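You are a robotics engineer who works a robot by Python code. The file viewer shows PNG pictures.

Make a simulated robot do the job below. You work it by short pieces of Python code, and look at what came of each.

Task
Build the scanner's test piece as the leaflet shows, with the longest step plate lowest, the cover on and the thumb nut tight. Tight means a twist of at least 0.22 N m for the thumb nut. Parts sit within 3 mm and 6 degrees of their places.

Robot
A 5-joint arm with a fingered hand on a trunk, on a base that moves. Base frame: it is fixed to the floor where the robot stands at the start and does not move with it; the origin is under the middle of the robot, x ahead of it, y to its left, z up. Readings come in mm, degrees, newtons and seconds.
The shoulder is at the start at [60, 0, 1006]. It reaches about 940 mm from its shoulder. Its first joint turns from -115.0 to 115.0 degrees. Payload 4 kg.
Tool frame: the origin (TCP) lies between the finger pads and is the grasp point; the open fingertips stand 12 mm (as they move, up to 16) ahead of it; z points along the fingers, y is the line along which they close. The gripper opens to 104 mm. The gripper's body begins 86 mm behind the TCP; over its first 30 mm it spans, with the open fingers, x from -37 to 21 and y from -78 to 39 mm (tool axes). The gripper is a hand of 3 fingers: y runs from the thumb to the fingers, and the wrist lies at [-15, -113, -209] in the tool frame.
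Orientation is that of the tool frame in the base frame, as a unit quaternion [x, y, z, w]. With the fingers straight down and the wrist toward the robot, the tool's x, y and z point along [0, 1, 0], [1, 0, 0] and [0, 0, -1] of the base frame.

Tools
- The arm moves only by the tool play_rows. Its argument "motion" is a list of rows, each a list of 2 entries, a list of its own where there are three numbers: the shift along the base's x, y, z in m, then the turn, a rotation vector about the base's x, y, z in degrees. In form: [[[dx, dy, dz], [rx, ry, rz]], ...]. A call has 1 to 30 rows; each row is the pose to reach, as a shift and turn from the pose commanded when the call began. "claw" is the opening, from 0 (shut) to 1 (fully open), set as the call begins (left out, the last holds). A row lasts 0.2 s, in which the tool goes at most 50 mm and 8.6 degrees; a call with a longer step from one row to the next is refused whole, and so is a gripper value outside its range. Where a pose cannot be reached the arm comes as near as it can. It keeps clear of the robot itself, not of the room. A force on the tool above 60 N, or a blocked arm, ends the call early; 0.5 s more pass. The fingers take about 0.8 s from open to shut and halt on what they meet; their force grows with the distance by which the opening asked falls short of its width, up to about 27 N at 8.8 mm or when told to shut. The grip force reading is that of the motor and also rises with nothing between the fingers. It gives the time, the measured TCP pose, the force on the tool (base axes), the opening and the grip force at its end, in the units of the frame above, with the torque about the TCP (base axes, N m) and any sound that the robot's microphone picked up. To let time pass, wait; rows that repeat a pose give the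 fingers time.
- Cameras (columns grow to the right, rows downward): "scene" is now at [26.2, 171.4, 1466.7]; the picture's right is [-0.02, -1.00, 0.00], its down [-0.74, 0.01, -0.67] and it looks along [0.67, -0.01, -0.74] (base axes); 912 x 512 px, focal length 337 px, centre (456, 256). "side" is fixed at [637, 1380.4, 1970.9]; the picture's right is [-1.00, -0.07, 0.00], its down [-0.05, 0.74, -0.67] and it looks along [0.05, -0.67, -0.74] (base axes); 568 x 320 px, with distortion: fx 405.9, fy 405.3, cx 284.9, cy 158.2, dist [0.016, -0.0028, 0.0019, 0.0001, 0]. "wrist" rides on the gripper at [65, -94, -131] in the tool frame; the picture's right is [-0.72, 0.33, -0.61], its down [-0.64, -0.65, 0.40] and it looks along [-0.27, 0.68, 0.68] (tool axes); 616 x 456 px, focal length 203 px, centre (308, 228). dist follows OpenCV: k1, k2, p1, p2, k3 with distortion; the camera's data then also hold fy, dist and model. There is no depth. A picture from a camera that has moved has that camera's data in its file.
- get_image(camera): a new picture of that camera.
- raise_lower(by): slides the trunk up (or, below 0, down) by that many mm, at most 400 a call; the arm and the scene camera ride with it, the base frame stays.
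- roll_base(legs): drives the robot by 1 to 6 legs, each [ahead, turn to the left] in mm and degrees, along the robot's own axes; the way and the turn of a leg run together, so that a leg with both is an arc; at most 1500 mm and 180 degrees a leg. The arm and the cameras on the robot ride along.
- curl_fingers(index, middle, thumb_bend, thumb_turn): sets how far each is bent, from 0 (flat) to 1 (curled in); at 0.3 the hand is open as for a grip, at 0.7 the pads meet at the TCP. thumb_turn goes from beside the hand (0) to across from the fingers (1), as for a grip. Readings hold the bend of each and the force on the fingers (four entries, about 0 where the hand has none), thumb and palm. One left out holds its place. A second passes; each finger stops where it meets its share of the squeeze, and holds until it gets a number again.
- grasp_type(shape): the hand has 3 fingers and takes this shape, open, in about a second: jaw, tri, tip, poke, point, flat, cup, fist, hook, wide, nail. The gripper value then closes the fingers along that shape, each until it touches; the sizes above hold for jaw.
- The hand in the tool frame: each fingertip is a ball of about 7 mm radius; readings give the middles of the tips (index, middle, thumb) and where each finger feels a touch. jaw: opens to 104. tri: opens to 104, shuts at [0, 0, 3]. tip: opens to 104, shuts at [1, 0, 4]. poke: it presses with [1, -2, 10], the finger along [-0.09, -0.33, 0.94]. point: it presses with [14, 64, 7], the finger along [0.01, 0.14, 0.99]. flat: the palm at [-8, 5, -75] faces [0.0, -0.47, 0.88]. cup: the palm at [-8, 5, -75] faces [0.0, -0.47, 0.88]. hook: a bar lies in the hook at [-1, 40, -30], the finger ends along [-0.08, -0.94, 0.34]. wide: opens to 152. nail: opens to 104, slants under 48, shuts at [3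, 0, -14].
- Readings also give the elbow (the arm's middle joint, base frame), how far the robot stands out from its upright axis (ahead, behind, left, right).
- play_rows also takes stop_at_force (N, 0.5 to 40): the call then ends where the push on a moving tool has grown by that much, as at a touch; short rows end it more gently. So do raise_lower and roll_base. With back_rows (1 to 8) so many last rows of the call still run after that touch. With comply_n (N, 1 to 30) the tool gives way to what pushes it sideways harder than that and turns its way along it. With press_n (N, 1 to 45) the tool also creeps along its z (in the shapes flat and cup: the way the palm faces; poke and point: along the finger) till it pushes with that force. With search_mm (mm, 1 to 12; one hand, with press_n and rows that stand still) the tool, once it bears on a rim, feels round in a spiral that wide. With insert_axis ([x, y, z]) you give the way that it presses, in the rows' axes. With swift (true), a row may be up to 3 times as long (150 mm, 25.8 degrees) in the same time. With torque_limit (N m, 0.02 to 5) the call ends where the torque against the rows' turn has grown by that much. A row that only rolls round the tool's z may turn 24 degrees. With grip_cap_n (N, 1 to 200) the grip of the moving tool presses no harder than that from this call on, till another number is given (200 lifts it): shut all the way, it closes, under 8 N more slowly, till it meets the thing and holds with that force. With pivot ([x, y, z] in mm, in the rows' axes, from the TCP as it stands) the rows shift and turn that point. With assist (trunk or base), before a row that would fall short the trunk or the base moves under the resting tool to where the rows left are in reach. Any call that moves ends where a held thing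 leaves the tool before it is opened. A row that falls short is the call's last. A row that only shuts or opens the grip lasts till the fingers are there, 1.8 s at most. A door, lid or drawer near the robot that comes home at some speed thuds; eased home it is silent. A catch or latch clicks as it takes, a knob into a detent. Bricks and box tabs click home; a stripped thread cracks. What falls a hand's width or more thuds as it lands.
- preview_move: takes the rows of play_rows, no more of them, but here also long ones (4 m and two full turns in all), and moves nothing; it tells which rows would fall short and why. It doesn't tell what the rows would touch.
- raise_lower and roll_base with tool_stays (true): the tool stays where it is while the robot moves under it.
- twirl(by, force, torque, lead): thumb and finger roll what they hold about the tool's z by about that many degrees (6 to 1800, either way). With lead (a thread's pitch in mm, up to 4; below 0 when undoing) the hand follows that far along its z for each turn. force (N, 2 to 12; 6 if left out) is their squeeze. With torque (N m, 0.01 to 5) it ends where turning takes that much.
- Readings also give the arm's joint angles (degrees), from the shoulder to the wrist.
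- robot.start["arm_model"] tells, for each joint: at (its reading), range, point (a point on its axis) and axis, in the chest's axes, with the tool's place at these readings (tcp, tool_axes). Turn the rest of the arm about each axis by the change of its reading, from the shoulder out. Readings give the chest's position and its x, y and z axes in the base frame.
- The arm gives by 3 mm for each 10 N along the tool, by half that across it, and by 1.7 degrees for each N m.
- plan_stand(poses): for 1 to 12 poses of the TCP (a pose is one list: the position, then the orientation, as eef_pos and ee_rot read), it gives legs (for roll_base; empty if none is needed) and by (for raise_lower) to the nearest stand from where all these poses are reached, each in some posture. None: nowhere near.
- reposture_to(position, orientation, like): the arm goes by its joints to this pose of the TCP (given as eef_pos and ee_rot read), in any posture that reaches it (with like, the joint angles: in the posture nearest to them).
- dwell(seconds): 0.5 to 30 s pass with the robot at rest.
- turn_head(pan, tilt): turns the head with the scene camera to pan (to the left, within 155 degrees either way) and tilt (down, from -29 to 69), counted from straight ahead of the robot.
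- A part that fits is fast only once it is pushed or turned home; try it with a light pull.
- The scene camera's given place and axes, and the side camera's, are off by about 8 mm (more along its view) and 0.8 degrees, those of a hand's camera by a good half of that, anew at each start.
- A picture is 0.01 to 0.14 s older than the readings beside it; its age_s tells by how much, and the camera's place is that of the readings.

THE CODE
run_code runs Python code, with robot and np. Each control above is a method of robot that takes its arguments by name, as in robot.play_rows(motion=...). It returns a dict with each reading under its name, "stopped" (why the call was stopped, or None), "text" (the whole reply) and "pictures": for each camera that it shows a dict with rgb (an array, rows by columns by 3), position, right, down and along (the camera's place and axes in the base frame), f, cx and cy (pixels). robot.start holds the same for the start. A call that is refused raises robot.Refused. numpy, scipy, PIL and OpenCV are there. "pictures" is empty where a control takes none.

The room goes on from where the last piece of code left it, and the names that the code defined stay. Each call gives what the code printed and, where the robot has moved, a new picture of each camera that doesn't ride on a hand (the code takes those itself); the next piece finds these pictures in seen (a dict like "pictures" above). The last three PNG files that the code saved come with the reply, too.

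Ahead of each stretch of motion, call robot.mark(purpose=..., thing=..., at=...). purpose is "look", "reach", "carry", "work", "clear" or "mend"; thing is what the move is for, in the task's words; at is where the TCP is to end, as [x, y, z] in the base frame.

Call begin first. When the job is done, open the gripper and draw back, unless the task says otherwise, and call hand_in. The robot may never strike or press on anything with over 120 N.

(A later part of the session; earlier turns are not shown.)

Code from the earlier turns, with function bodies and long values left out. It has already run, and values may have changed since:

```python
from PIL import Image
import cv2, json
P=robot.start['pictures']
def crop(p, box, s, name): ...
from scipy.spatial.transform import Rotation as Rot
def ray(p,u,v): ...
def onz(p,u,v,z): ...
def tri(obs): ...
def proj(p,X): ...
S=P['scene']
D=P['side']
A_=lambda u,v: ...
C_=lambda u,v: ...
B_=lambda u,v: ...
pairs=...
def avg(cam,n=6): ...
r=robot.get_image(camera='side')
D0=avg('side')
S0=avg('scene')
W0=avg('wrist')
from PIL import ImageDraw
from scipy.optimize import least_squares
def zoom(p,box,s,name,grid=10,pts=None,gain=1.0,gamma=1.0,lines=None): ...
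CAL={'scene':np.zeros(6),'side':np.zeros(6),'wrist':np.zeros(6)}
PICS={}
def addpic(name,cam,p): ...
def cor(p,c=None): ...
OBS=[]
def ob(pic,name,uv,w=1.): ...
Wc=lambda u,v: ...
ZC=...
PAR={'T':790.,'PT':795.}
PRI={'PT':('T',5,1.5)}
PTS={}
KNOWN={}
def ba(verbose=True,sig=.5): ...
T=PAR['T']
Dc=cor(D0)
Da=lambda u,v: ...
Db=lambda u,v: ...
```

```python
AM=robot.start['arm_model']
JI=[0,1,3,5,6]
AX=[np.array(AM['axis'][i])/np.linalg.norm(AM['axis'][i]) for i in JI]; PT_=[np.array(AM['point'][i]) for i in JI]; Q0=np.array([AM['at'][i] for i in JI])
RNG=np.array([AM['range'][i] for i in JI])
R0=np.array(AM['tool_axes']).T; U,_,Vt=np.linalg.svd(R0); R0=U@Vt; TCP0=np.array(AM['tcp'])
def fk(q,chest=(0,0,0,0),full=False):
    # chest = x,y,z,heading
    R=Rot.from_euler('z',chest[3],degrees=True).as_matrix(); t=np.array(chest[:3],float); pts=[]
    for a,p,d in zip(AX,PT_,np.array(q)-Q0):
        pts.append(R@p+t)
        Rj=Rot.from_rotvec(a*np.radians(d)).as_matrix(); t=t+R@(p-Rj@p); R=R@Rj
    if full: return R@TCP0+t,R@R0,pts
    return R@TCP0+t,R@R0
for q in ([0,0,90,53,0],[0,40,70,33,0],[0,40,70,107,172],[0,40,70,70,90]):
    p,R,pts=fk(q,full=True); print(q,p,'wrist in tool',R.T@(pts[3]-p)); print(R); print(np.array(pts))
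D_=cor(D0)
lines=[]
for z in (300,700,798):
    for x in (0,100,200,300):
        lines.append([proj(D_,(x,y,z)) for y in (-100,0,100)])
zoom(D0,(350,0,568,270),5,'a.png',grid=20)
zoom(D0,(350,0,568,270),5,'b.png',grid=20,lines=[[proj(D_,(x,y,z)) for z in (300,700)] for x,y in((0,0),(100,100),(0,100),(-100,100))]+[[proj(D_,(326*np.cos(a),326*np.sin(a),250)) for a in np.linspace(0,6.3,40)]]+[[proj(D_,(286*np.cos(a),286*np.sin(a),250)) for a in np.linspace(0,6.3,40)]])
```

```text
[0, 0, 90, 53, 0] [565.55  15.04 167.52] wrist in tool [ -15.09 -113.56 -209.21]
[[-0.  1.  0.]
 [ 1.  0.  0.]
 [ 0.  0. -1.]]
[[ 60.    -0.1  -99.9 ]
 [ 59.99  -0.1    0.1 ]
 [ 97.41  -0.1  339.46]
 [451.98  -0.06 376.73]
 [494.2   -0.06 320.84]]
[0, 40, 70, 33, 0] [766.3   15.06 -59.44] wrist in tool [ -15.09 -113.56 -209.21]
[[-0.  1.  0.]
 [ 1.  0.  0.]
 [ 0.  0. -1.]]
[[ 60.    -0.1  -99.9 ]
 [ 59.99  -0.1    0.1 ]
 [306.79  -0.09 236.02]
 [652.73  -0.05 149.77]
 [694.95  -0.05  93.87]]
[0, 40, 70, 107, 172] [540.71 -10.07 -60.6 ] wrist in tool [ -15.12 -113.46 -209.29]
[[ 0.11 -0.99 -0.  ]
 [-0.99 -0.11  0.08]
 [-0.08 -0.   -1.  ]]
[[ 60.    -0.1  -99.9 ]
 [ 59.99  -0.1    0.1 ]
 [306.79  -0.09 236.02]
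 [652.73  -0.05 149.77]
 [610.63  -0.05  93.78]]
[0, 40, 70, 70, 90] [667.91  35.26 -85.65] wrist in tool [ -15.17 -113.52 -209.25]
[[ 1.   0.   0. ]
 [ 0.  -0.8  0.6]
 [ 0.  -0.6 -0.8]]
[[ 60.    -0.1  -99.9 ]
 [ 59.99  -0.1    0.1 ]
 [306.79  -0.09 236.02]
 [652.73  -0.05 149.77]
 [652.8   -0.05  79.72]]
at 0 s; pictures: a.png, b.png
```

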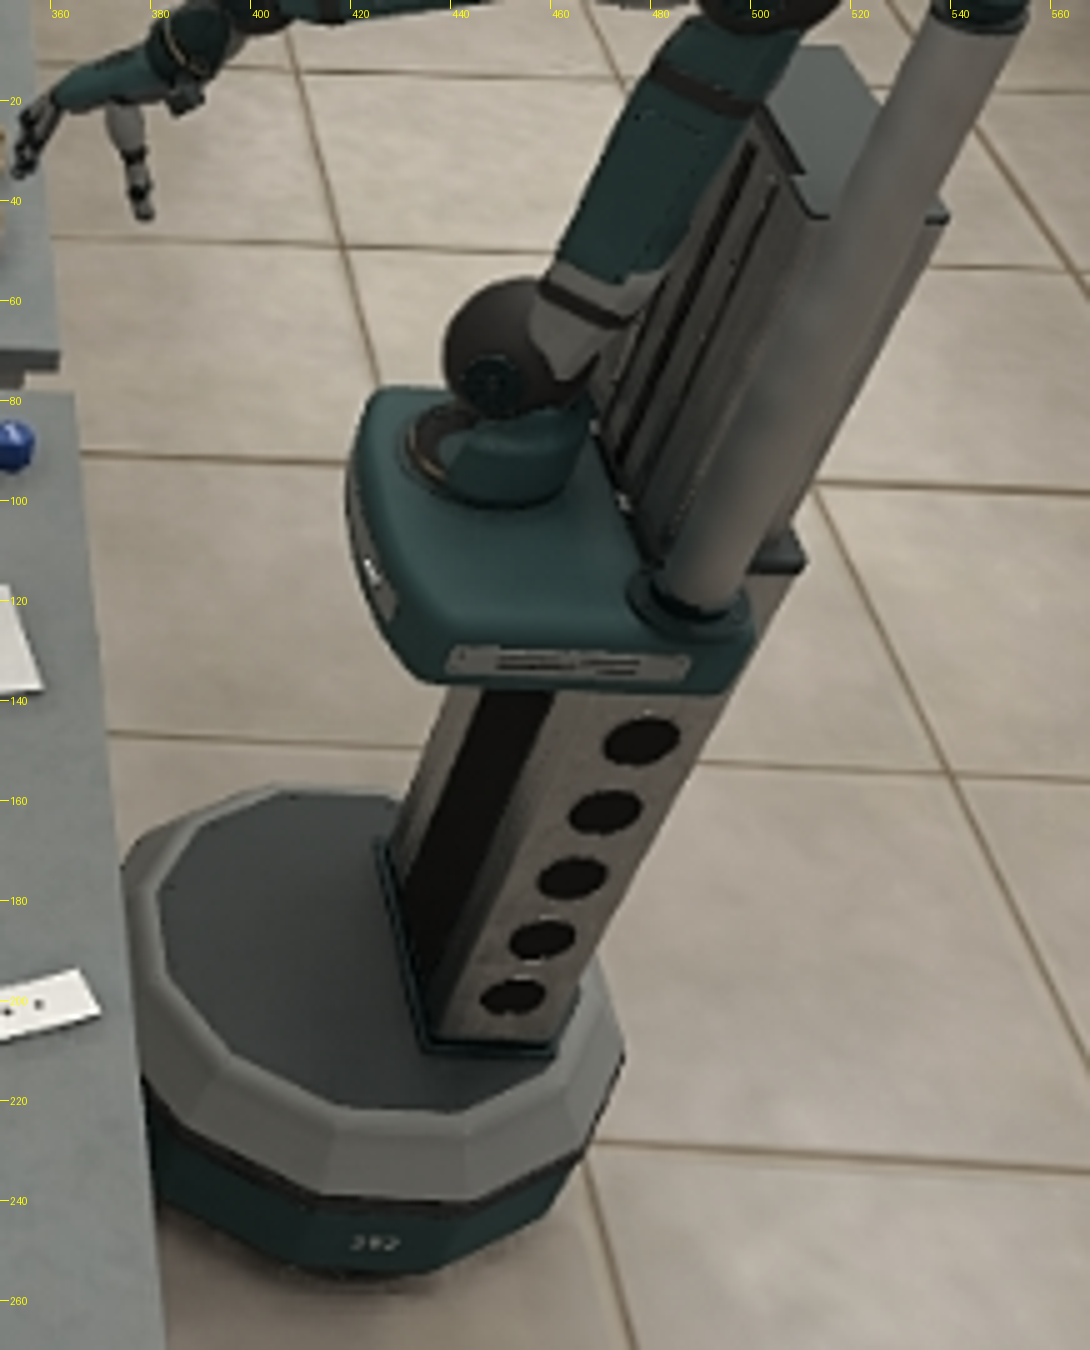

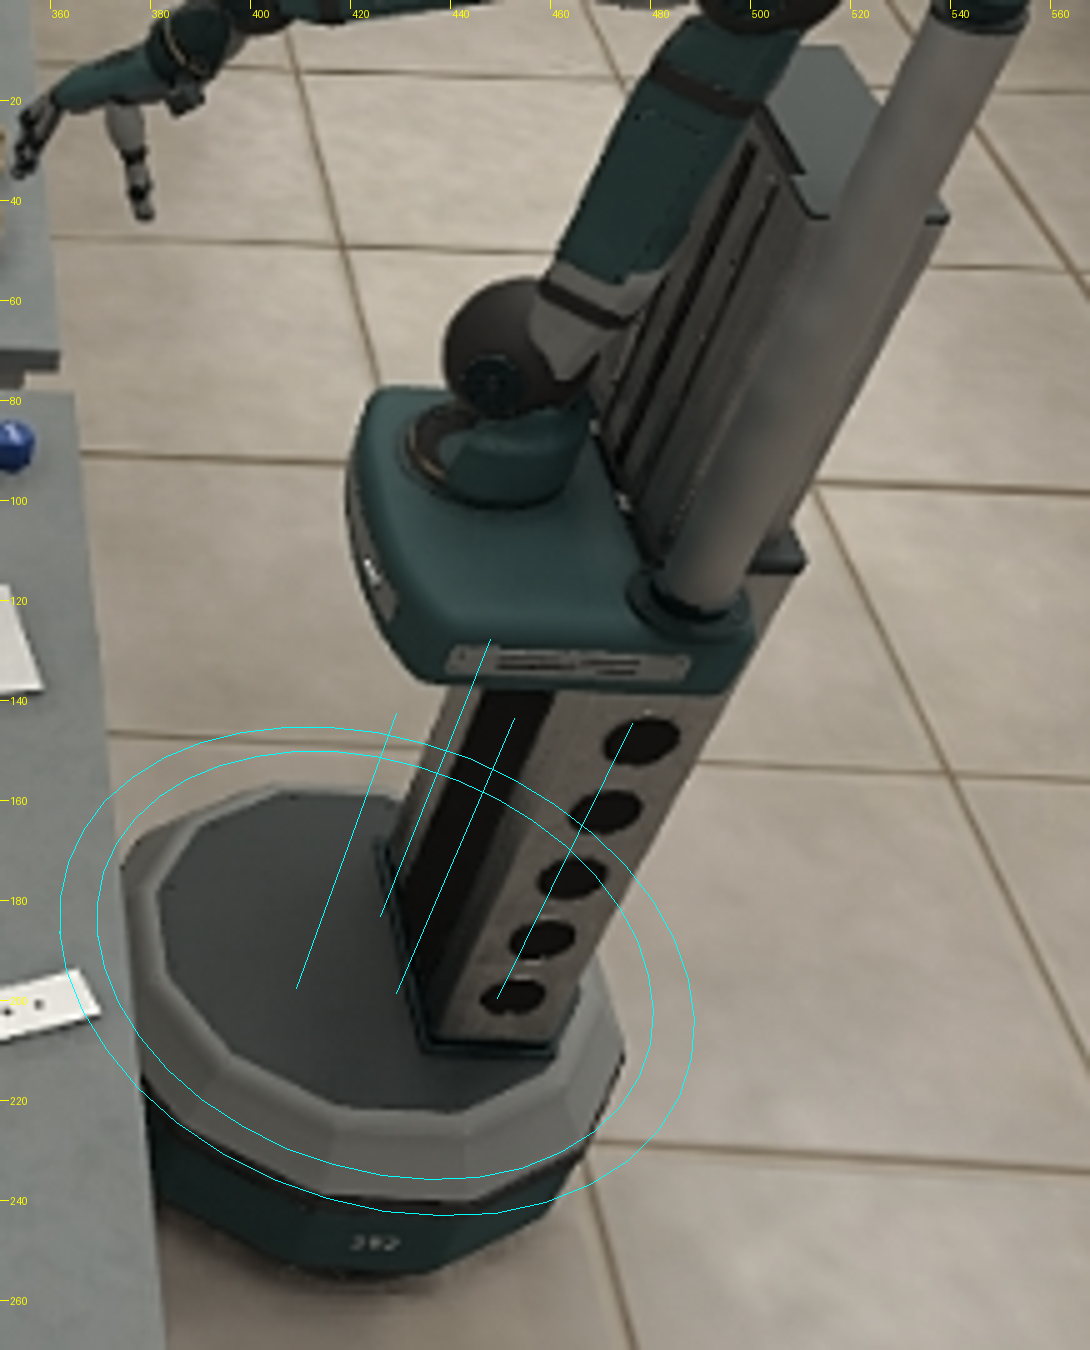

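```python
import time
ST=dict(robot.start)
def upd(r):
    global ST
    ST={**ST,**{k:v for k,v in r.items() if k!='pictures'}}; return r
def chest():
    a=np.array(ST['chest axes']); return (*ST['chest position'],np.degrees(np.arctan2(a[0][1],a[0][0])))
def qnow(): return np.array([ST['joint angles'][i] for i in JI])
def pose(): return np.array(ST['eef_pos'],float),Rot.from_quat(ST['ee_rot']).as_matrix()
def Rz(a): return Rot.from_euler('z',a,degrees=True).as_matrix()
def az(v): return np.degrees(np.arctan2(v[1],v[0]))
def wrap(a,m=360): return (a+m/2)%m-m/2
L1=np.hypot(37.42,339.36); L2=np.hypot(354.57,37.27); O1=np.degrees(np.arctan2(37.42,339.36)); O2=np.degrees(np.arctan2(354.57,37.27))-90
WT=np.array([-15.1,-113.55,-209.2])
def ori(alpha,phi,rho):
    # tool orientation: arm bearing alpha, pitch sum phi (143 = straight down), roll rho
    a=np.array([0,.6018,.7986]); B=np.array([[0,1,0],[1,0,0],[0,0,-1.]])
    return Rz(alpha)@Rot.from_euler('y',phi-143,degrees=True).as_matrix()@B@Rot.from_rotvec(a*np.radians(rho)).as_matrix()
def shoulder(c): return np.array([c[0]+60*np.cos(np.radians(c[3])),c[1]+60*np.sin(np.radians(c[3])),c[2]])
def ik(p,phi,rho,c=None):
    c=chest() if c is None else c; s=shoulder(c); w=ori(0,phi,rho)@WT; d=np.asarray(p,float)-s
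    r=np.hypot(d[0],d[1]); al=az(d)+np.degrees(np.arcsin(np.clip(w[1]/r,-1,1)))
    R=ori(al,phi,rho); W=d+R@WT; rr=W[:2]@[np.cos(np.radians(al)),np.sin(np.radians(al))]; Dd=np.hypot(rr,W[2])
    ce=(Dd*Dd-L1*L1-L2*L2)/(2*L1*L2); ok=abs(ce)<1; e=np.arccos(np.clip(ce,-1,1))
    a1=np.arctan2(rr,W[2])-np.arctan2(L2*np.sin(e),L1+L2*np.cos(e))
    q2=np.degrees(a1)-O1; q4=np.degrees(a1+e)-O2-q2
    q=np.array([-wrap(al-c[3]),q2,q4,phi-q2-q4,rho])
    ok=ok and bool(np.all(q>=RNG[:,0]-.01) and np.all(q<=RNG[:,1]+.01))
    return q,R,al,ok
def phirho(R,p=None,c=None):
    c=chest() if c is None else c; p=pose()[0] if p is None else p
    q=qnow(); s=least_squares(lambda x:Rot.from_matrix(ik(p,x[0],x[1],c)[1]@R.T).as_rotvec(),[q[1]+q[2]+q[3],q[4]]); return s.x
def solve(p,fun,x0,c=None):
    s=least_squares(lambda x:fun(ik(p,x[0],x[1],c)[1]),x0); return s.x
def line_grip(p,yaz,slope=0,x0=(143,0),c=None):
    y=np.array([np.cos(np.radians(yaz))*np.cos(np.radians(slope)),np.sin(np.radians(yaz))*np.cos(np.radians(slope)),np.sin(np.radians(slope))])
    return solve(p,lambda R:R[:,1]-y,x0,c)
def seg_d(P,a,b):
    t=np.clip(((P-a)@(b-a))/((b-a)@(b-a)),0,1); return np.linalg.norm(P-a-t[:,None]*(b-a),axis=1)
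LEAF=np.array([[536,798.],[688,1064],[729,798]])
def leaf_d(P):
    Q=P[:,[0,2]]; d=np.min([seg_d(Q,LEAF[i],LEAF[(i+1)%3]) for i in range(3)],0)
    ins=np.ones(len(P),bool)
    for i in range(3):
        e=LEAF[(i+1)%3]-LEAF[i]; ins&=(e[0]*(Q[:,1]-LEAF[i][1])-e[1]*(Q[:,0]-LEAF[i][0]))<0
    d[ins]=0; return np.hypot(d,np.maximum(0,np.maximum(295-P[:,1],P[:,1]-722)))
HAND=[('wrist',WT,(-8,-30,-105),38),('palm',(-8,-30,-105),(-3,30,-65),28),('fing',(-3,35,-60),(-2,52,-5),16),('thumb',(0,-50,-80),(0,-52,-5),15),('cam',(30,-94,-150),(65,-94,-131),28)]
def clear(p,phi,rho,c=None,held=None):
    c=chest() if c is None else c; q,R,al,ok=ik(p,phi,rho,c); _,_,pts=fk(q,c,True); out={}
    segs=[('upper',pts[1],pts[2],48),('fore',pts[2],pts[3],42)]+[(n,p+R@np.array(a,float),p+R@np.array(b,float),r) for n,a,b,r in HAND]
    if held: segs+=[('held',p+R@np.array(a,float),p+R@np.array(b,float),r) for a,b,r in held]
    for n,a,b,r in segs:
        P=a+np.linspace(0,1,25)[:,None]*(b-a); out[n]=leaf_d(P).min()-r
        out[n+'_wall']=1062-P[:,0].max()-r
        if n in('cam','wrist','palm','fore'): out[n+'_tab']=P[:,2].min()-r-798
    k=min(out,key=out.get); return round(out[k]),k,ok
CMD=None
def path(way,c=None,start=None,vmax=42,amax=7.5,rad=40,n=None):
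    # way: list of (x,y,z,phi,rho); corners are rounded, the pace eases in and out
    if start is None:
        p,R=pose(); start=(*p,*phirho(R))
    W=np.array([start]+[list(w) for w in way],float); sc=np.array([1,1,1,4,4.])
    Dn=[W[0]]
    for i in range(1,len(W)-1):
        a,b,cn=W[i-1],W[i],W[i+1]; la=np.linalg.norm((b-a)*sc); lc=np.linalg.norm((cn-b)*sc); r_=rad[i-1] if np.ndim(rad) else rad
        A=b+(a-b)*min(.5,r_/la); C=b+(cn-b)*min(.5,r_/lc)
        Dn+=list(np.linspace(Dn[-1],A,25)[1:])+[(1-t)**2*A+2*t*(1-t)*b+t*t*C for t in np.linspace(0,1,15)[1:]]
    Dn+=list(np.linspace(Dn[-1],W[-1],25)[1:]); Dn=np.array(Dn)
    Rs=Rot.from_matrix([ik(d[:3],d[3],d[4],c)[1] for d in Dn])
    ds=np.maximum(np.linalg.norm(np.diff(Dn[:,:3],axis=0),axis=1)/vmax,np.degrees((Rs[1:]*Rs[:-1].inv()).magnitude())/amax)+1e-9
    s=np.r_[0,np.cumsum(ds)]
    if n is None: n=int(np.ceil(s[-1]+1.4)) if s[-1]>1 else (2 if s[-1]>.3 else 1)
    v=np.minimum(1,np.minimum(np.arange(n)+1,n-np.arange(n))*.4+.05); u=np.cumsum(v)/v.sum()*s[-1]
    return np.array([np.interp(u,s,Dn[:,j]) for j in range(5)]).T
def check(Pth,c=None,held=None):
    cl=[clear(w[:3],w[3],w[4],c,held) for w in Pth]; i=int(np.argmin([x[0] for x in cl]))
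    print('rows',len(Pth),'all reachable',all(x[2] for x in cl),'least room',cl[i][:2],'at',Pth[i],'end q',ik(Pth[-1][:3],*Pth[-1][3:],c)[0]); return all(x[2] for x in cl),cl[i][0]
def rows_of(Pth,ref=None):
    p0,Rr=pose() if ref is None else ref
    return [[list((w[:3]-p0)/1000),list(np.degrees(Rot.from_matrix(ik(w[:3],w[3],w[4])[1]@Rr.T).as_rotvec()))] for w in Pth]
def show(r=None):
    p,R=pose(); print('t',ST['time'],'p',p,'yaz %.1f'%az(R[:,1]),'slopes x %.1f y %.1f'%tuple(np.degrees(np.arcsin(R[2,:2]))),'q',qnow(),'F',ST['force'],'w',ST['width'],'g',ST['gripper_force'],'stop',ST.get('stopped'),ST.get('sound',''))
def run(Pth,ref=None,**kw):
    global CMD
    Pth=np.array(Pth); m=int(np.ceil(len(Pth)/30))
    for part in np.array_split(Pth,m):
        r=upd(robot.play_rows(motion=rows_of(part,ref),**kw)); kw.pop('claw',None)
        CMD=(part[-1][:3].copy(),ik(part[-1][:3],*part[-1][3:])[1]); ref=CMD
        if r['stopped']: CMD=None; break
    show(); print('  miss',pose()[0]-Pth[-1][:3]); return r
q,R,al,ok=ik(pose()[0],143,.7); print(q,al,ok,np.degrees(Rot.from_matrix(R@pose()[1].T).as_rotvec()))
print(fk([10,30,60,90,120],(0,0,1000,20))[1]-ik(fk([10,30,60,90,120],(0,0,1000,20))[0],180,120,(0,0,1000,20))[1],ik(fk([10,30,60,90,120],(0,0,1000,20))[0],180,120,(0,0,1000,20))[0])
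gL=np.array([458.5,134.5,815])
for x0 in ((217,168),(217,-168)):
    x=line_grip(gL,190.5,x0=x0); print(x,ik(gL,*x))
```

```text
[ 33.69 -17.56 131.96  28.6    0.7 ] -33.68969514034077 True [-0.01 -0.04 -0.3 ]
[[-0. -0.  0.]
 [-0.  0.  0.]
 [-0. -0.  0.]] [ 10.    30.03  59.94  90.03 120.  ]
[217.85 194.12] (array([-21.73,  42.09,  90.67,  85.09, 194.12]), array([[ 0.18, -0.98,  0.03],
       [-0.97, -0.18, -0.15],
       [ 0.15, -0.  , -0.99]]), np.float64(21.73082379296111), False)
[ 217.85 -165.89] (array([ -21.73,   42.09,   90.67,   85.09, -165.89]), array([[ 0.18, -0.98,  0.03],
       [-0.97, -0.18, -0.15],
       [ 0.15, -0.  , -0.99]]), np.float64(21.730823889681677), True)
at 0 s; pictures: none, as the robot has not moved
```

```python
xL=line_grip(gL,190.5,x0=(217,-168))
Pth=path([(450,110,965,*xL),(458.5,134.5,885,*xL)],rad=60,amax=8.0)
ok,room=check(Pth)
pv=robot.preview_move(motion=rows_of(Pth)[:30]); print(pv['text'])
if ok and room>20:
    robot.mark(purpose='reach',thing='longest step plate',at=[458.5,134.5,815])
    r=upd(robot.grasp_type(shape='tip')); print(r['text'])
    r=run(Pth,claw=0.6); print(r['text'])
    W1=addpic('W1','wrist',avg('wrist')); S1=addpic('S1','scene',avg('scene'))
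    zoom(W1,(0,0,616,456),2,'a.png',grid=50)
```

```text
rows 32 all reachable True least room (113, 'fore') at [ 458.5   134.5   885.    217.85 -165.89] end q [ -21.73   35.59   89.04   93.22 -165.89]
would fall short: row 24, 25, 26, 27, 28, 29, 30 (row 24: the arm can't take that pose from this posture; short by 13.0 mm and 350.0 degrees; another posture of the arm reaches the last pose; with assist the robot looks for a place from which the rows are in reach)
fingertips at the last pose, as now bent (base frame): [[398.0, 105.0, 934.0], [394.0, 121.0, 930.0], [512.0, 128.0, 934.0]]
time: 0.9
eef_pos: [388.6, -200.4, 1019.4]
ee_rot: [0.883, 0.47, 0.003, -0.002]
force: [0.6, -0.2, -0.7]
wrist_torque: [0.0, 0.02, -0.04]
width: 103.0
gripper_force: 0.0
shape: tip
bend: [0.31, 0.9, 0.3, 0.97]
finger forces: [0.0, 0.0, 0.1, 0.0, 0.0, 0.0]
fingertips: [[1.6, 57.3, 2.6], [-8.6, -3.1, -42.2], [0.0, -59.4, 1.9]]
joint angles: [33.5, -17.7, 0.0, 132.0, 0.0, 28.7, 0.7]
elbow: [3.5, 37.0, 1341.3]
trunk travel left (down, up): [-519.0, 471.0]
robot x, y, heading: [3.1, 3.7, 0.2]
stands out: [449.0, 286.0, 326.0, 326.0]
chest position: [-0.7, 0.4, 1006.2]
chest axes: [[1.0, 0.0, 0.0], [0.0, 1.0, -0.0001], [0.0, 0.0001, 1.0]]
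head pan, tilt: [-1.1, 47.6]
t 8.4 p [459.9 134.5 885. ] yaz -169.6 slopes x 8.8 y -0.0 q [ -21.9   35.8   88.8   93.5 -165.6] F [-0.3, -0.3, -0.1] w 61.7 g 0.0 stop None 
  miss [1.4 0.  0. ]
time: 8.4
eef_pos: [459.9, 134.5, 885.0]
ee_rot: [0.766, -0.638, 0.059, 0.049]
force: [-0.3, -0.3, -0.1]
wrist_torque: [-0.01, -0.03, -0.01]
width: 61.7
gripper_force: 0.0
shape: tip
bend: [0.46, 0.93, 0.46, 1.0]
finger forces: [0.0, 0.0, 0.0, 0.0, 0.0, 0.0]
fingertips: [[0.4, 38.3, 3.9], [-9.2, -3.7, -47.4], [0.1, -38.7, 2.9]]
joint angles: [-21.9, 35.8, 0.0, 88.8, 0.0, 93.5, -165.6]
elbow: [270.9, 83.6, 1257.1]
joints allow a turn about the tool's z of: [0.0, 0.0]
trunk travel left (down, up): [-519.0, 471.0]
robot x, y, heading: [3.1, 3.7, 0.2]
stands out: [628.0, 286.0, 326.0, 326.0]
chest position: [-0.6, 0.4, 1006.2]
chest axes: [[1.0, 0.0, -0.0001], [0.0, 1.0, -0.0001], [0.0001, 0.0001, 1.0]]
head pan, tilt: [-1.1, 47.6]
at 8 s; pictures: scene, side, a.png
```

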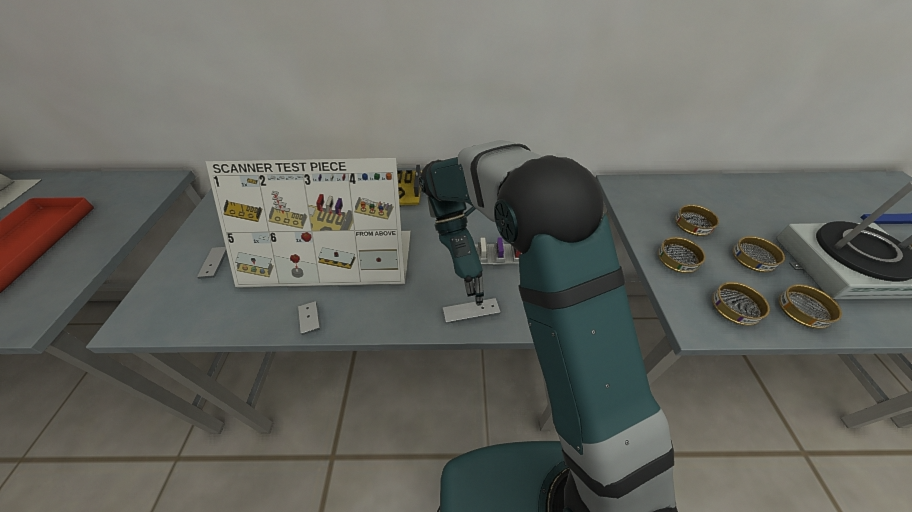

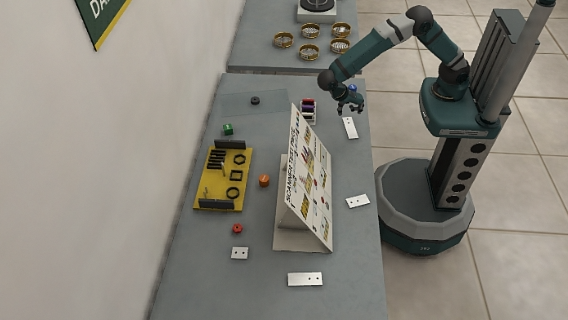

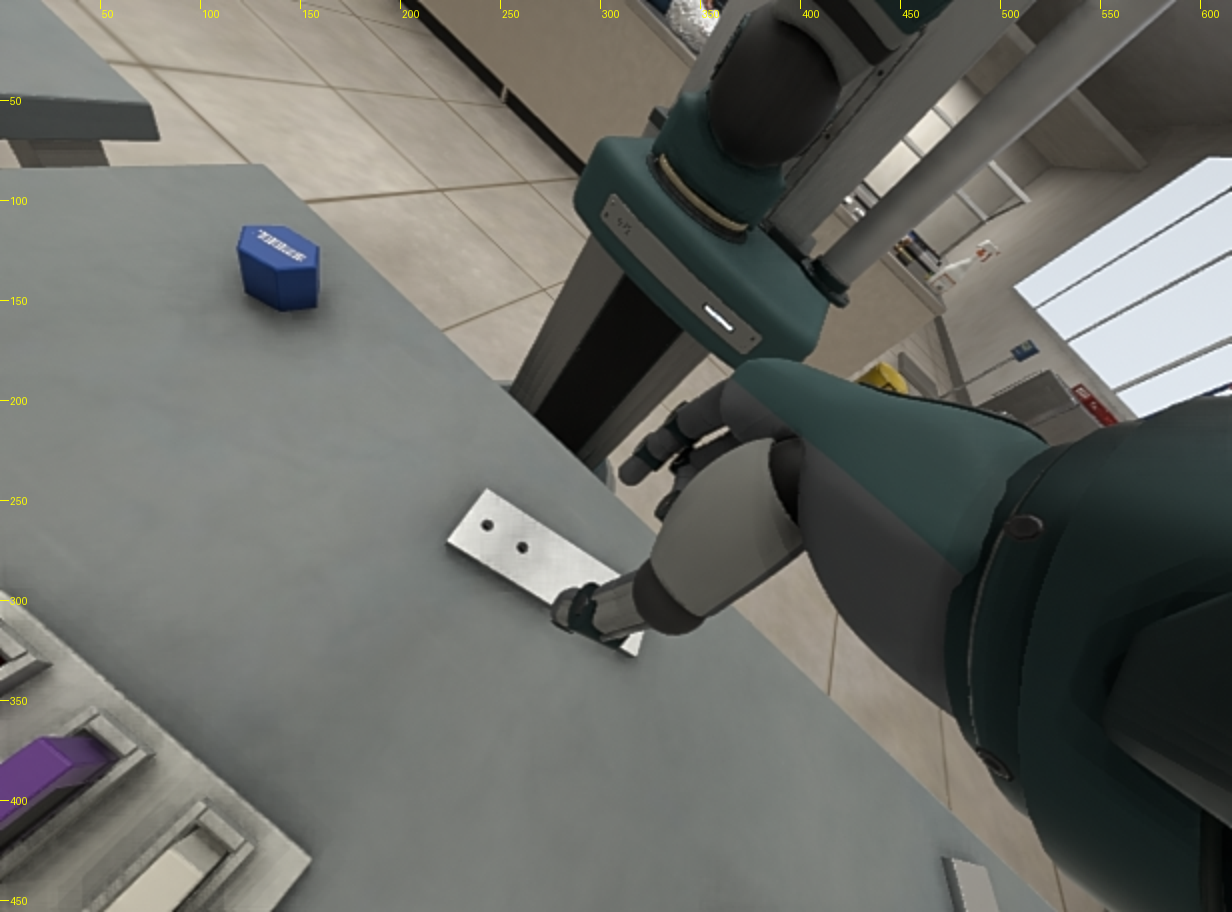

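```python
Wq=cor(W1); p,R=pose()
tips=[p+R@np.array(t) for t in ST['fingertips']]
zoom(W1,(215,215,335,335),10,'a.png',pts=[proj(Wq,PTS['L hole1']),proj(Wq,PTS['L hole2'])]+[proj(Wq,t) for t in tips],gamma=.8)
zoom(W1,(100,70,180,170),10,'b.png',pts=[proj(Wq,PTS['blue top']),proj(Wq,PTS['table FR'])],gamma=.8)
zoom(S1,(435,285,510,330),14,'c.png',pts=[proj(cor(S1),t) for t in tips])
print(W1['position'],R.T@(W1['position']-p), R.T@np.array([W1['right'],W1['down'],W1['along']]).T)
```

```text
[ 559.5  109.1 1024.1] [  63.76  -93.39 -130.87] [[-0.72 -0.64 -0.27]
 [ 0.33 -0.65  0.68]
 [-0.61  0.41  0.68]]
at 8 s; pictures: a.png, b.png, c.png
```

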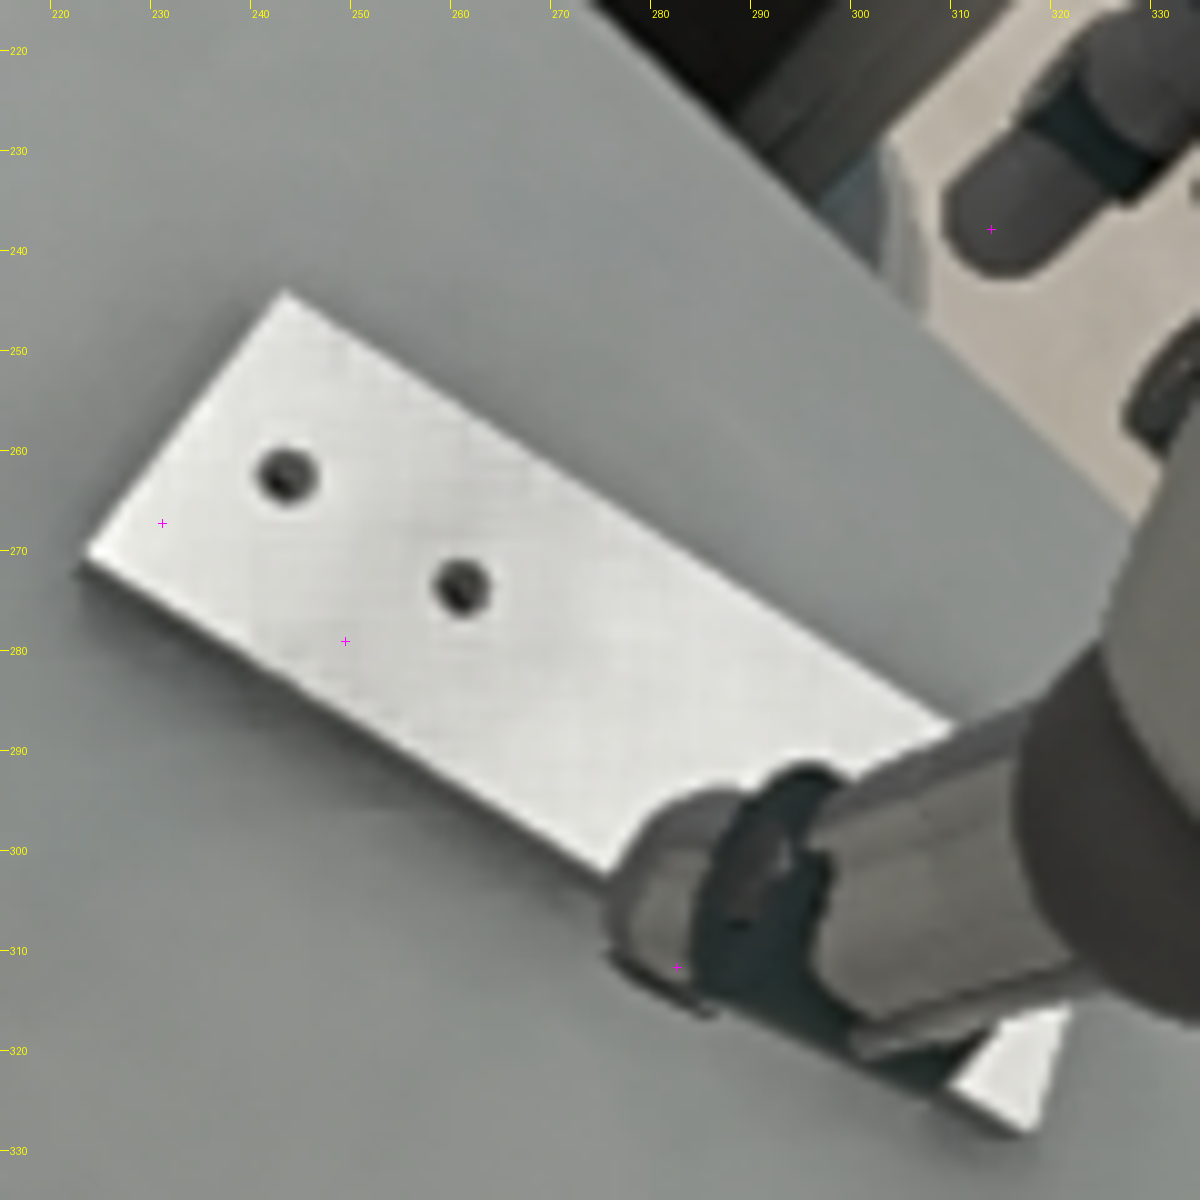

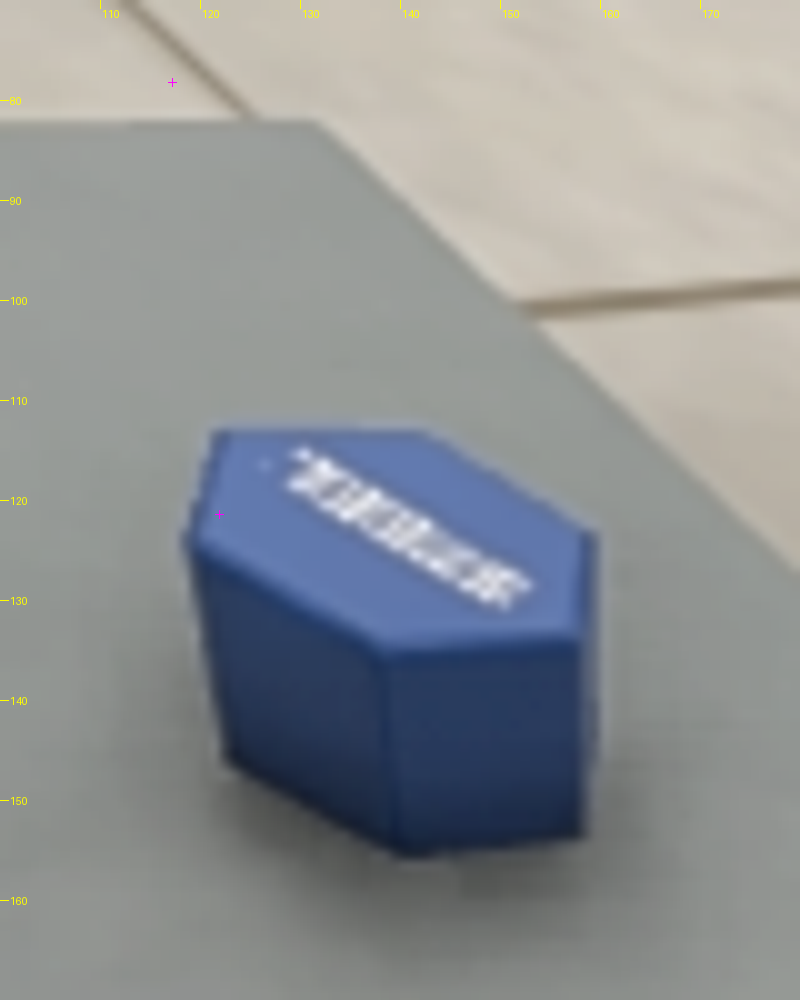

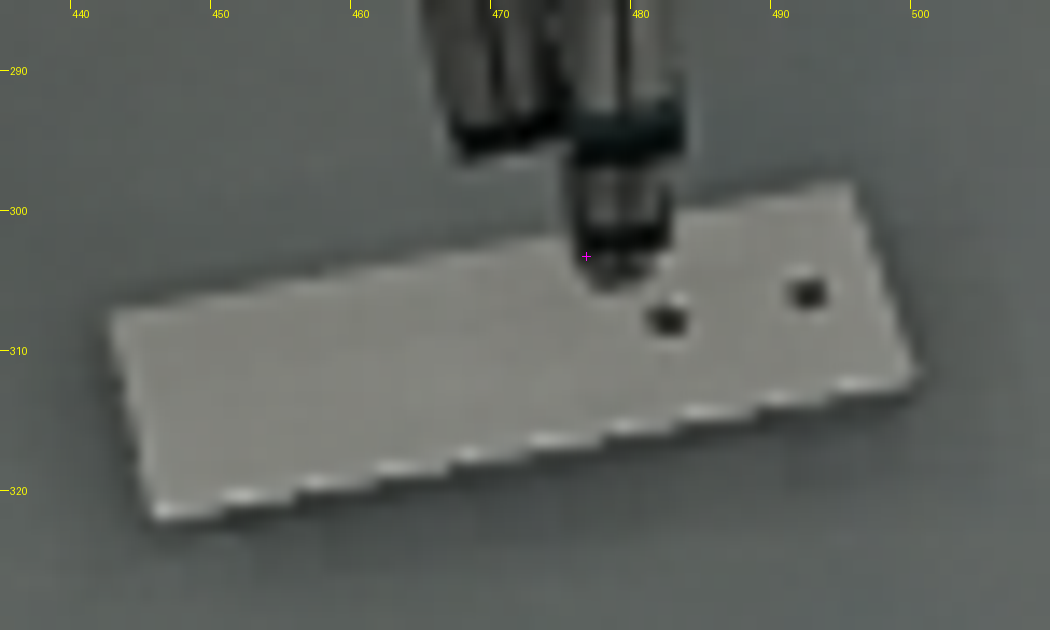

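```python
Za=lambda u,v:(215+u/10,215+v/10); Zb=lambda u,v:(100+u/10,70+v/10); Zc=lambda u,v:(435+u/14,285+v/14)
for n,uv in [('L hole1',Za(287,476)),('L hole2',Za(462,588)),('Lc3',Za(286,287)),('Lc2',Za(83,553)),('Lc1',Za(1035,1136)),('blue top',Zb(393,533)),('table FR',Zb(318,121))]: ob('W1',n,uv)
for n,uv in [('L hole1',Zc(807,293)),('L hole2',Zc(667,321)),('Lc1',Zc(107,313)),('Lc2',Zc(850,181)),('Lc3',Zc(920,380)),('Lc4',Zc(152,520))]: ob('S1',n,uv)
for n in ('Lc1','Lc2','Lc3','Lc4'): ZC[n]=('PT',0,.3)
ob('W1','tip1',Za(1003,217)); ob('S1','tip1',Zc(612,250),.5); KNOWN['tip1']=(tips[0],np.array([.5,.5,.5])); PTS['tip1']=tips[0]
ob('W1','rackFL',(311/2,858/2),.5); ob('S0','rackFL',C_(491,678),.7)
PRI={'PT':('T',4,1.5)}
ba()
```

```text
rms 0.19668958064377992 {'scene': array([ 0.35,  0.85, -6.24, -0.25, -0.8 ,  0.21]), 'side': array([ 2.55, -0.52,  1.83,  0.42, -0.05,  0.41]), 'wrist': array([-1.75,  0.61, -8.33, -0.05,  0.11,  0.07])} {'T': np.float64(803.8), 'PT': np.float64(810.1)}
2nd hole1 [578.88 812.86 810.06]
2nd hole2 [602.79 815.46 810.07]
L hole1 [460.12  89.2  810.13]
L hole2 [455.92 112.45 810.1 ]
Lc1 [458.63 204.41 810.06]
Lc2 [481.71  80.2  810.12]
Lc3 [442.6  72.8 810.1]
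Lc4 [419.2  197.69 810.08]
base FR [839.71 283.71 814.81]
blue top [432.81 -99.52 834.65]
covBL [995.05 100.96 805.75]
covBR [1023.74  -45.64  806.31]
covFL [699.14  41.66 807.  ]
covFR [ 730.31 -104.6   805.94]
green top [950.36 190.81 836.15]
knob [861.47  -1.54 824.29]
leaf BL [531.01 719.47 808.67]
leaf BR [530.42 299.77 811.29]
leaf TL [ 682.02  720.52 1067.36]
leaf TR [ 683.45  301.75 1066.43]
rackBR [658.85 -18.16 811.6 ]
rackFL [591.25 129.56 813.  ]
rackFR [592.86 -17.33 808.81]
screwR [626.58 -29.44 809.31]
table BR [1041.49 -213.13  803.58]
table FR [ 368.07 -206.6   803.5 ]
tip1 [422.4  126.68 881.15]
at 8 s; pictures: none, as the robot has not moved
```

```python
gL=np.array([450.8,138.6,815]); xL=line_grip(gL,190.6,x0=xL)
r=run(path([(gL[0],gL[1],850,*xL),(gL[0],gL[1],826,*xL)],vmax=25),ref=CMD)
W2=addpic('W2','wrist',avg('wrist')); p,R=pose(); tips2=[p+R@np.array(t) for t in ST['fingertips']]; Wq=cor(W2)
zoom(W2,(210,190,370,350),7.5,'a.png',pts=[proj(Wq,PTS[n]) for n in('L hole1','L hole2','Lc1','Lc2','Lc3','Lc4')]+[proj(Wq,t) for t in tips2],gamma=.8)
```

```text
t 9.6 p [452.2 140.  827.9] yaz -169.4 slopes x 9.4 y 0.1 q [ -22.9   40.5   91.6   86.1 -164.5] F [0.0, -0.5, -1.2] w 61.7 g 0.0 stop None 
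  miss [1.4 1.4 1.9]
at 10 s; pictures: scene, side, a.png
```

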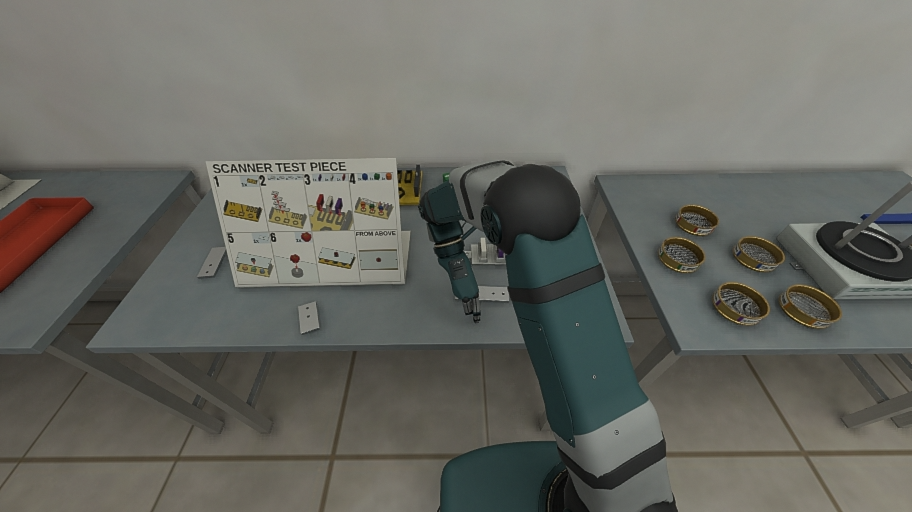

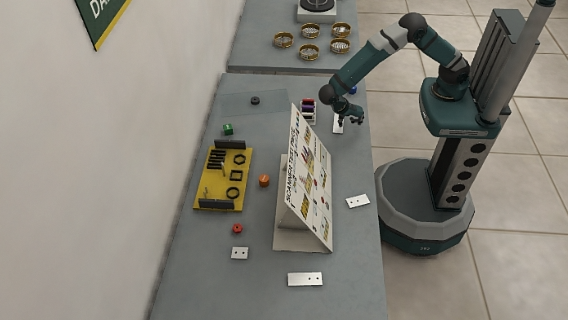

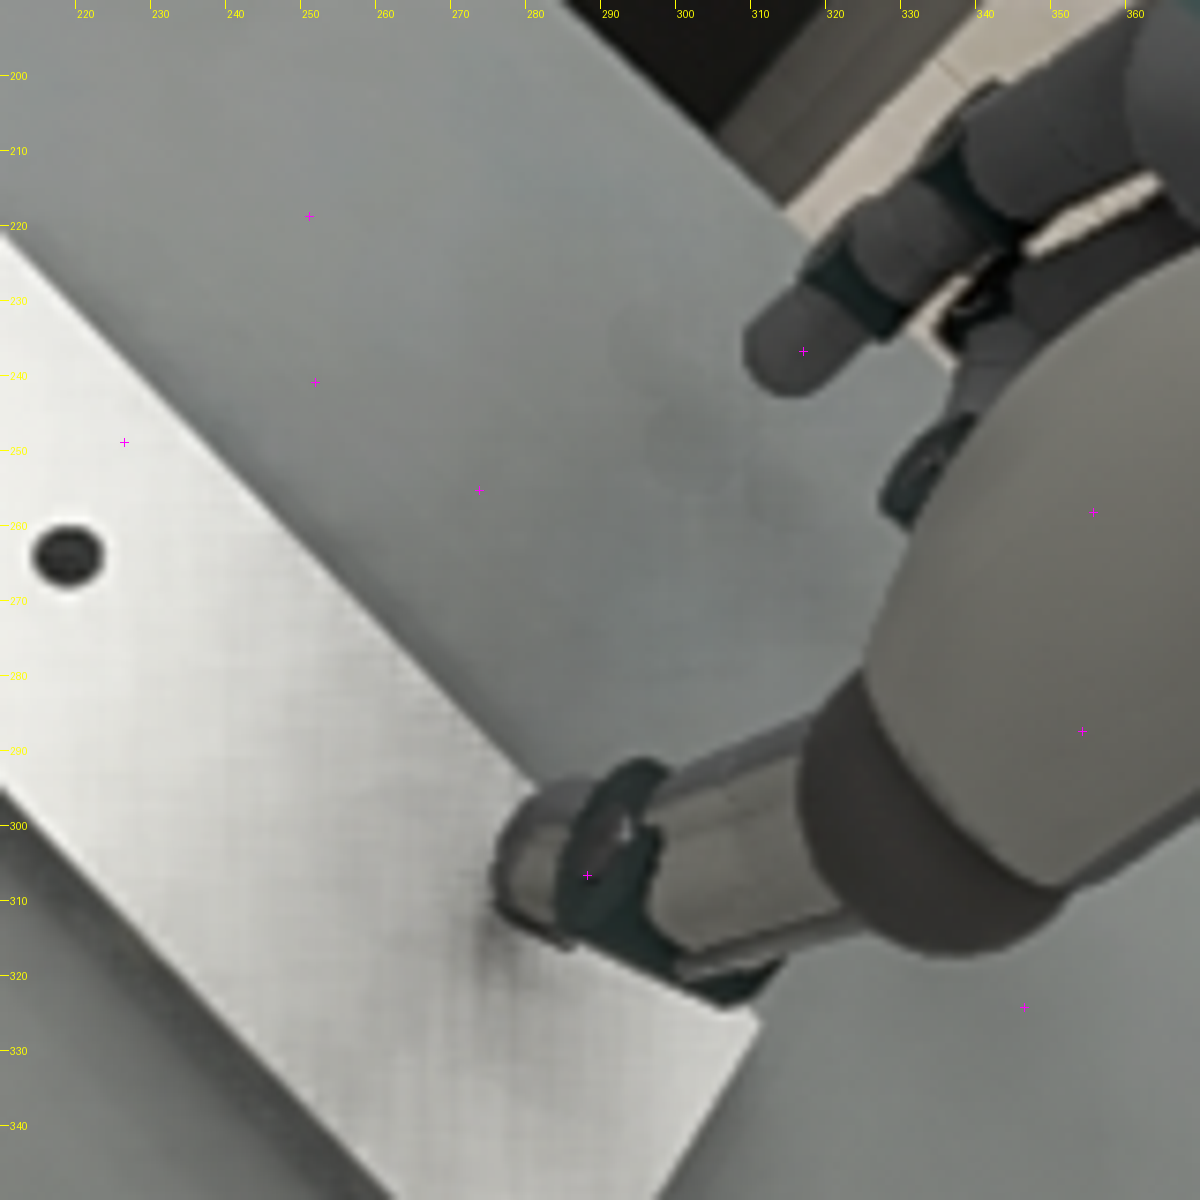

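```python
print(r['text'])
S2=addpic('S2','scene',avg('scene')); D2=addpic('D2','side',avg('side'))
zoom(W2,(0,0,616,456),2,'a.png',grid=50)
zoom(S2,(420,240,530,340),10,'b.png',pts=[proj(cor(S2),t) for t in tips2],gamma=.8)
zoom(D2,(300,75,385,150),12,'c.png',pts=[proj(cor(D2),t) for t in tips2],gamma=.8)
print(tips2)
print(path([(gL[0],gL[1],850,*xL),(gL[0],gL[1],826,*xL)],vmax=25,start=(459.9,134.5,885,217.85,-165.89)))
```

```text
time: 9.6
eef_pos: [452.2, 140.0, 827.9]
ee_rot: [0.767, -0.637, 0.063, 0.053]
force: [0.0, -0.5, -1.2]
wrist_torque: [0.0, 0.0, 0.01]
width: 61.7
gripper_force: 0.0
shape: tip
bend: [0.46, 0.93, 0.46, 1.0]
finger forces: [0.0, 0.0, 0.0, 0.0, 0.0, 0.1]
fingertips: [[0.4, 38.3, 3.9], [-9.2, -3.7, -47.4], [0.1, -38.7, 2.9]]
joint angles: [-22.9, 40.5, 0.0, 91.6, 0.0, 86.1, -164.5]
elbow: [288.8, 95.4, 1239.1]
joints allow a turn about the tool's z of: [0.0, 0.0]
trunk travel left (down, up): [-519.0, 471.0]
robot x, y, heading: [3.1, 3.7, 0.2]
stands out: [619.0, 286.0, 326.0, 326.0]
chest position: [-0.7, 0.4, 1006.2]
chest axes: [[1.0, 0.0, 0.0], [0.0, 1.0, -0.0001], [0.0, 0.0001, 1.0]]
head pan, tilt: [-1.1, 47.6]
[array([414.74, 131.95, 824.16]), array([452.79, 157.25, 873.15]), array([490.35, 146.54, 825.02])]
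[[ 457.29  135.67  874.98  217.89 -165.56]
 [ 452.73  137.73  855.95  217.96 -164.98]
 [ 450.8   138.6   836.42  218.   -164.74]
 [ 450.8   138.6   826.    218.   -164.74]]
at 10 s; pictures: a.png, b.png, c.png
```

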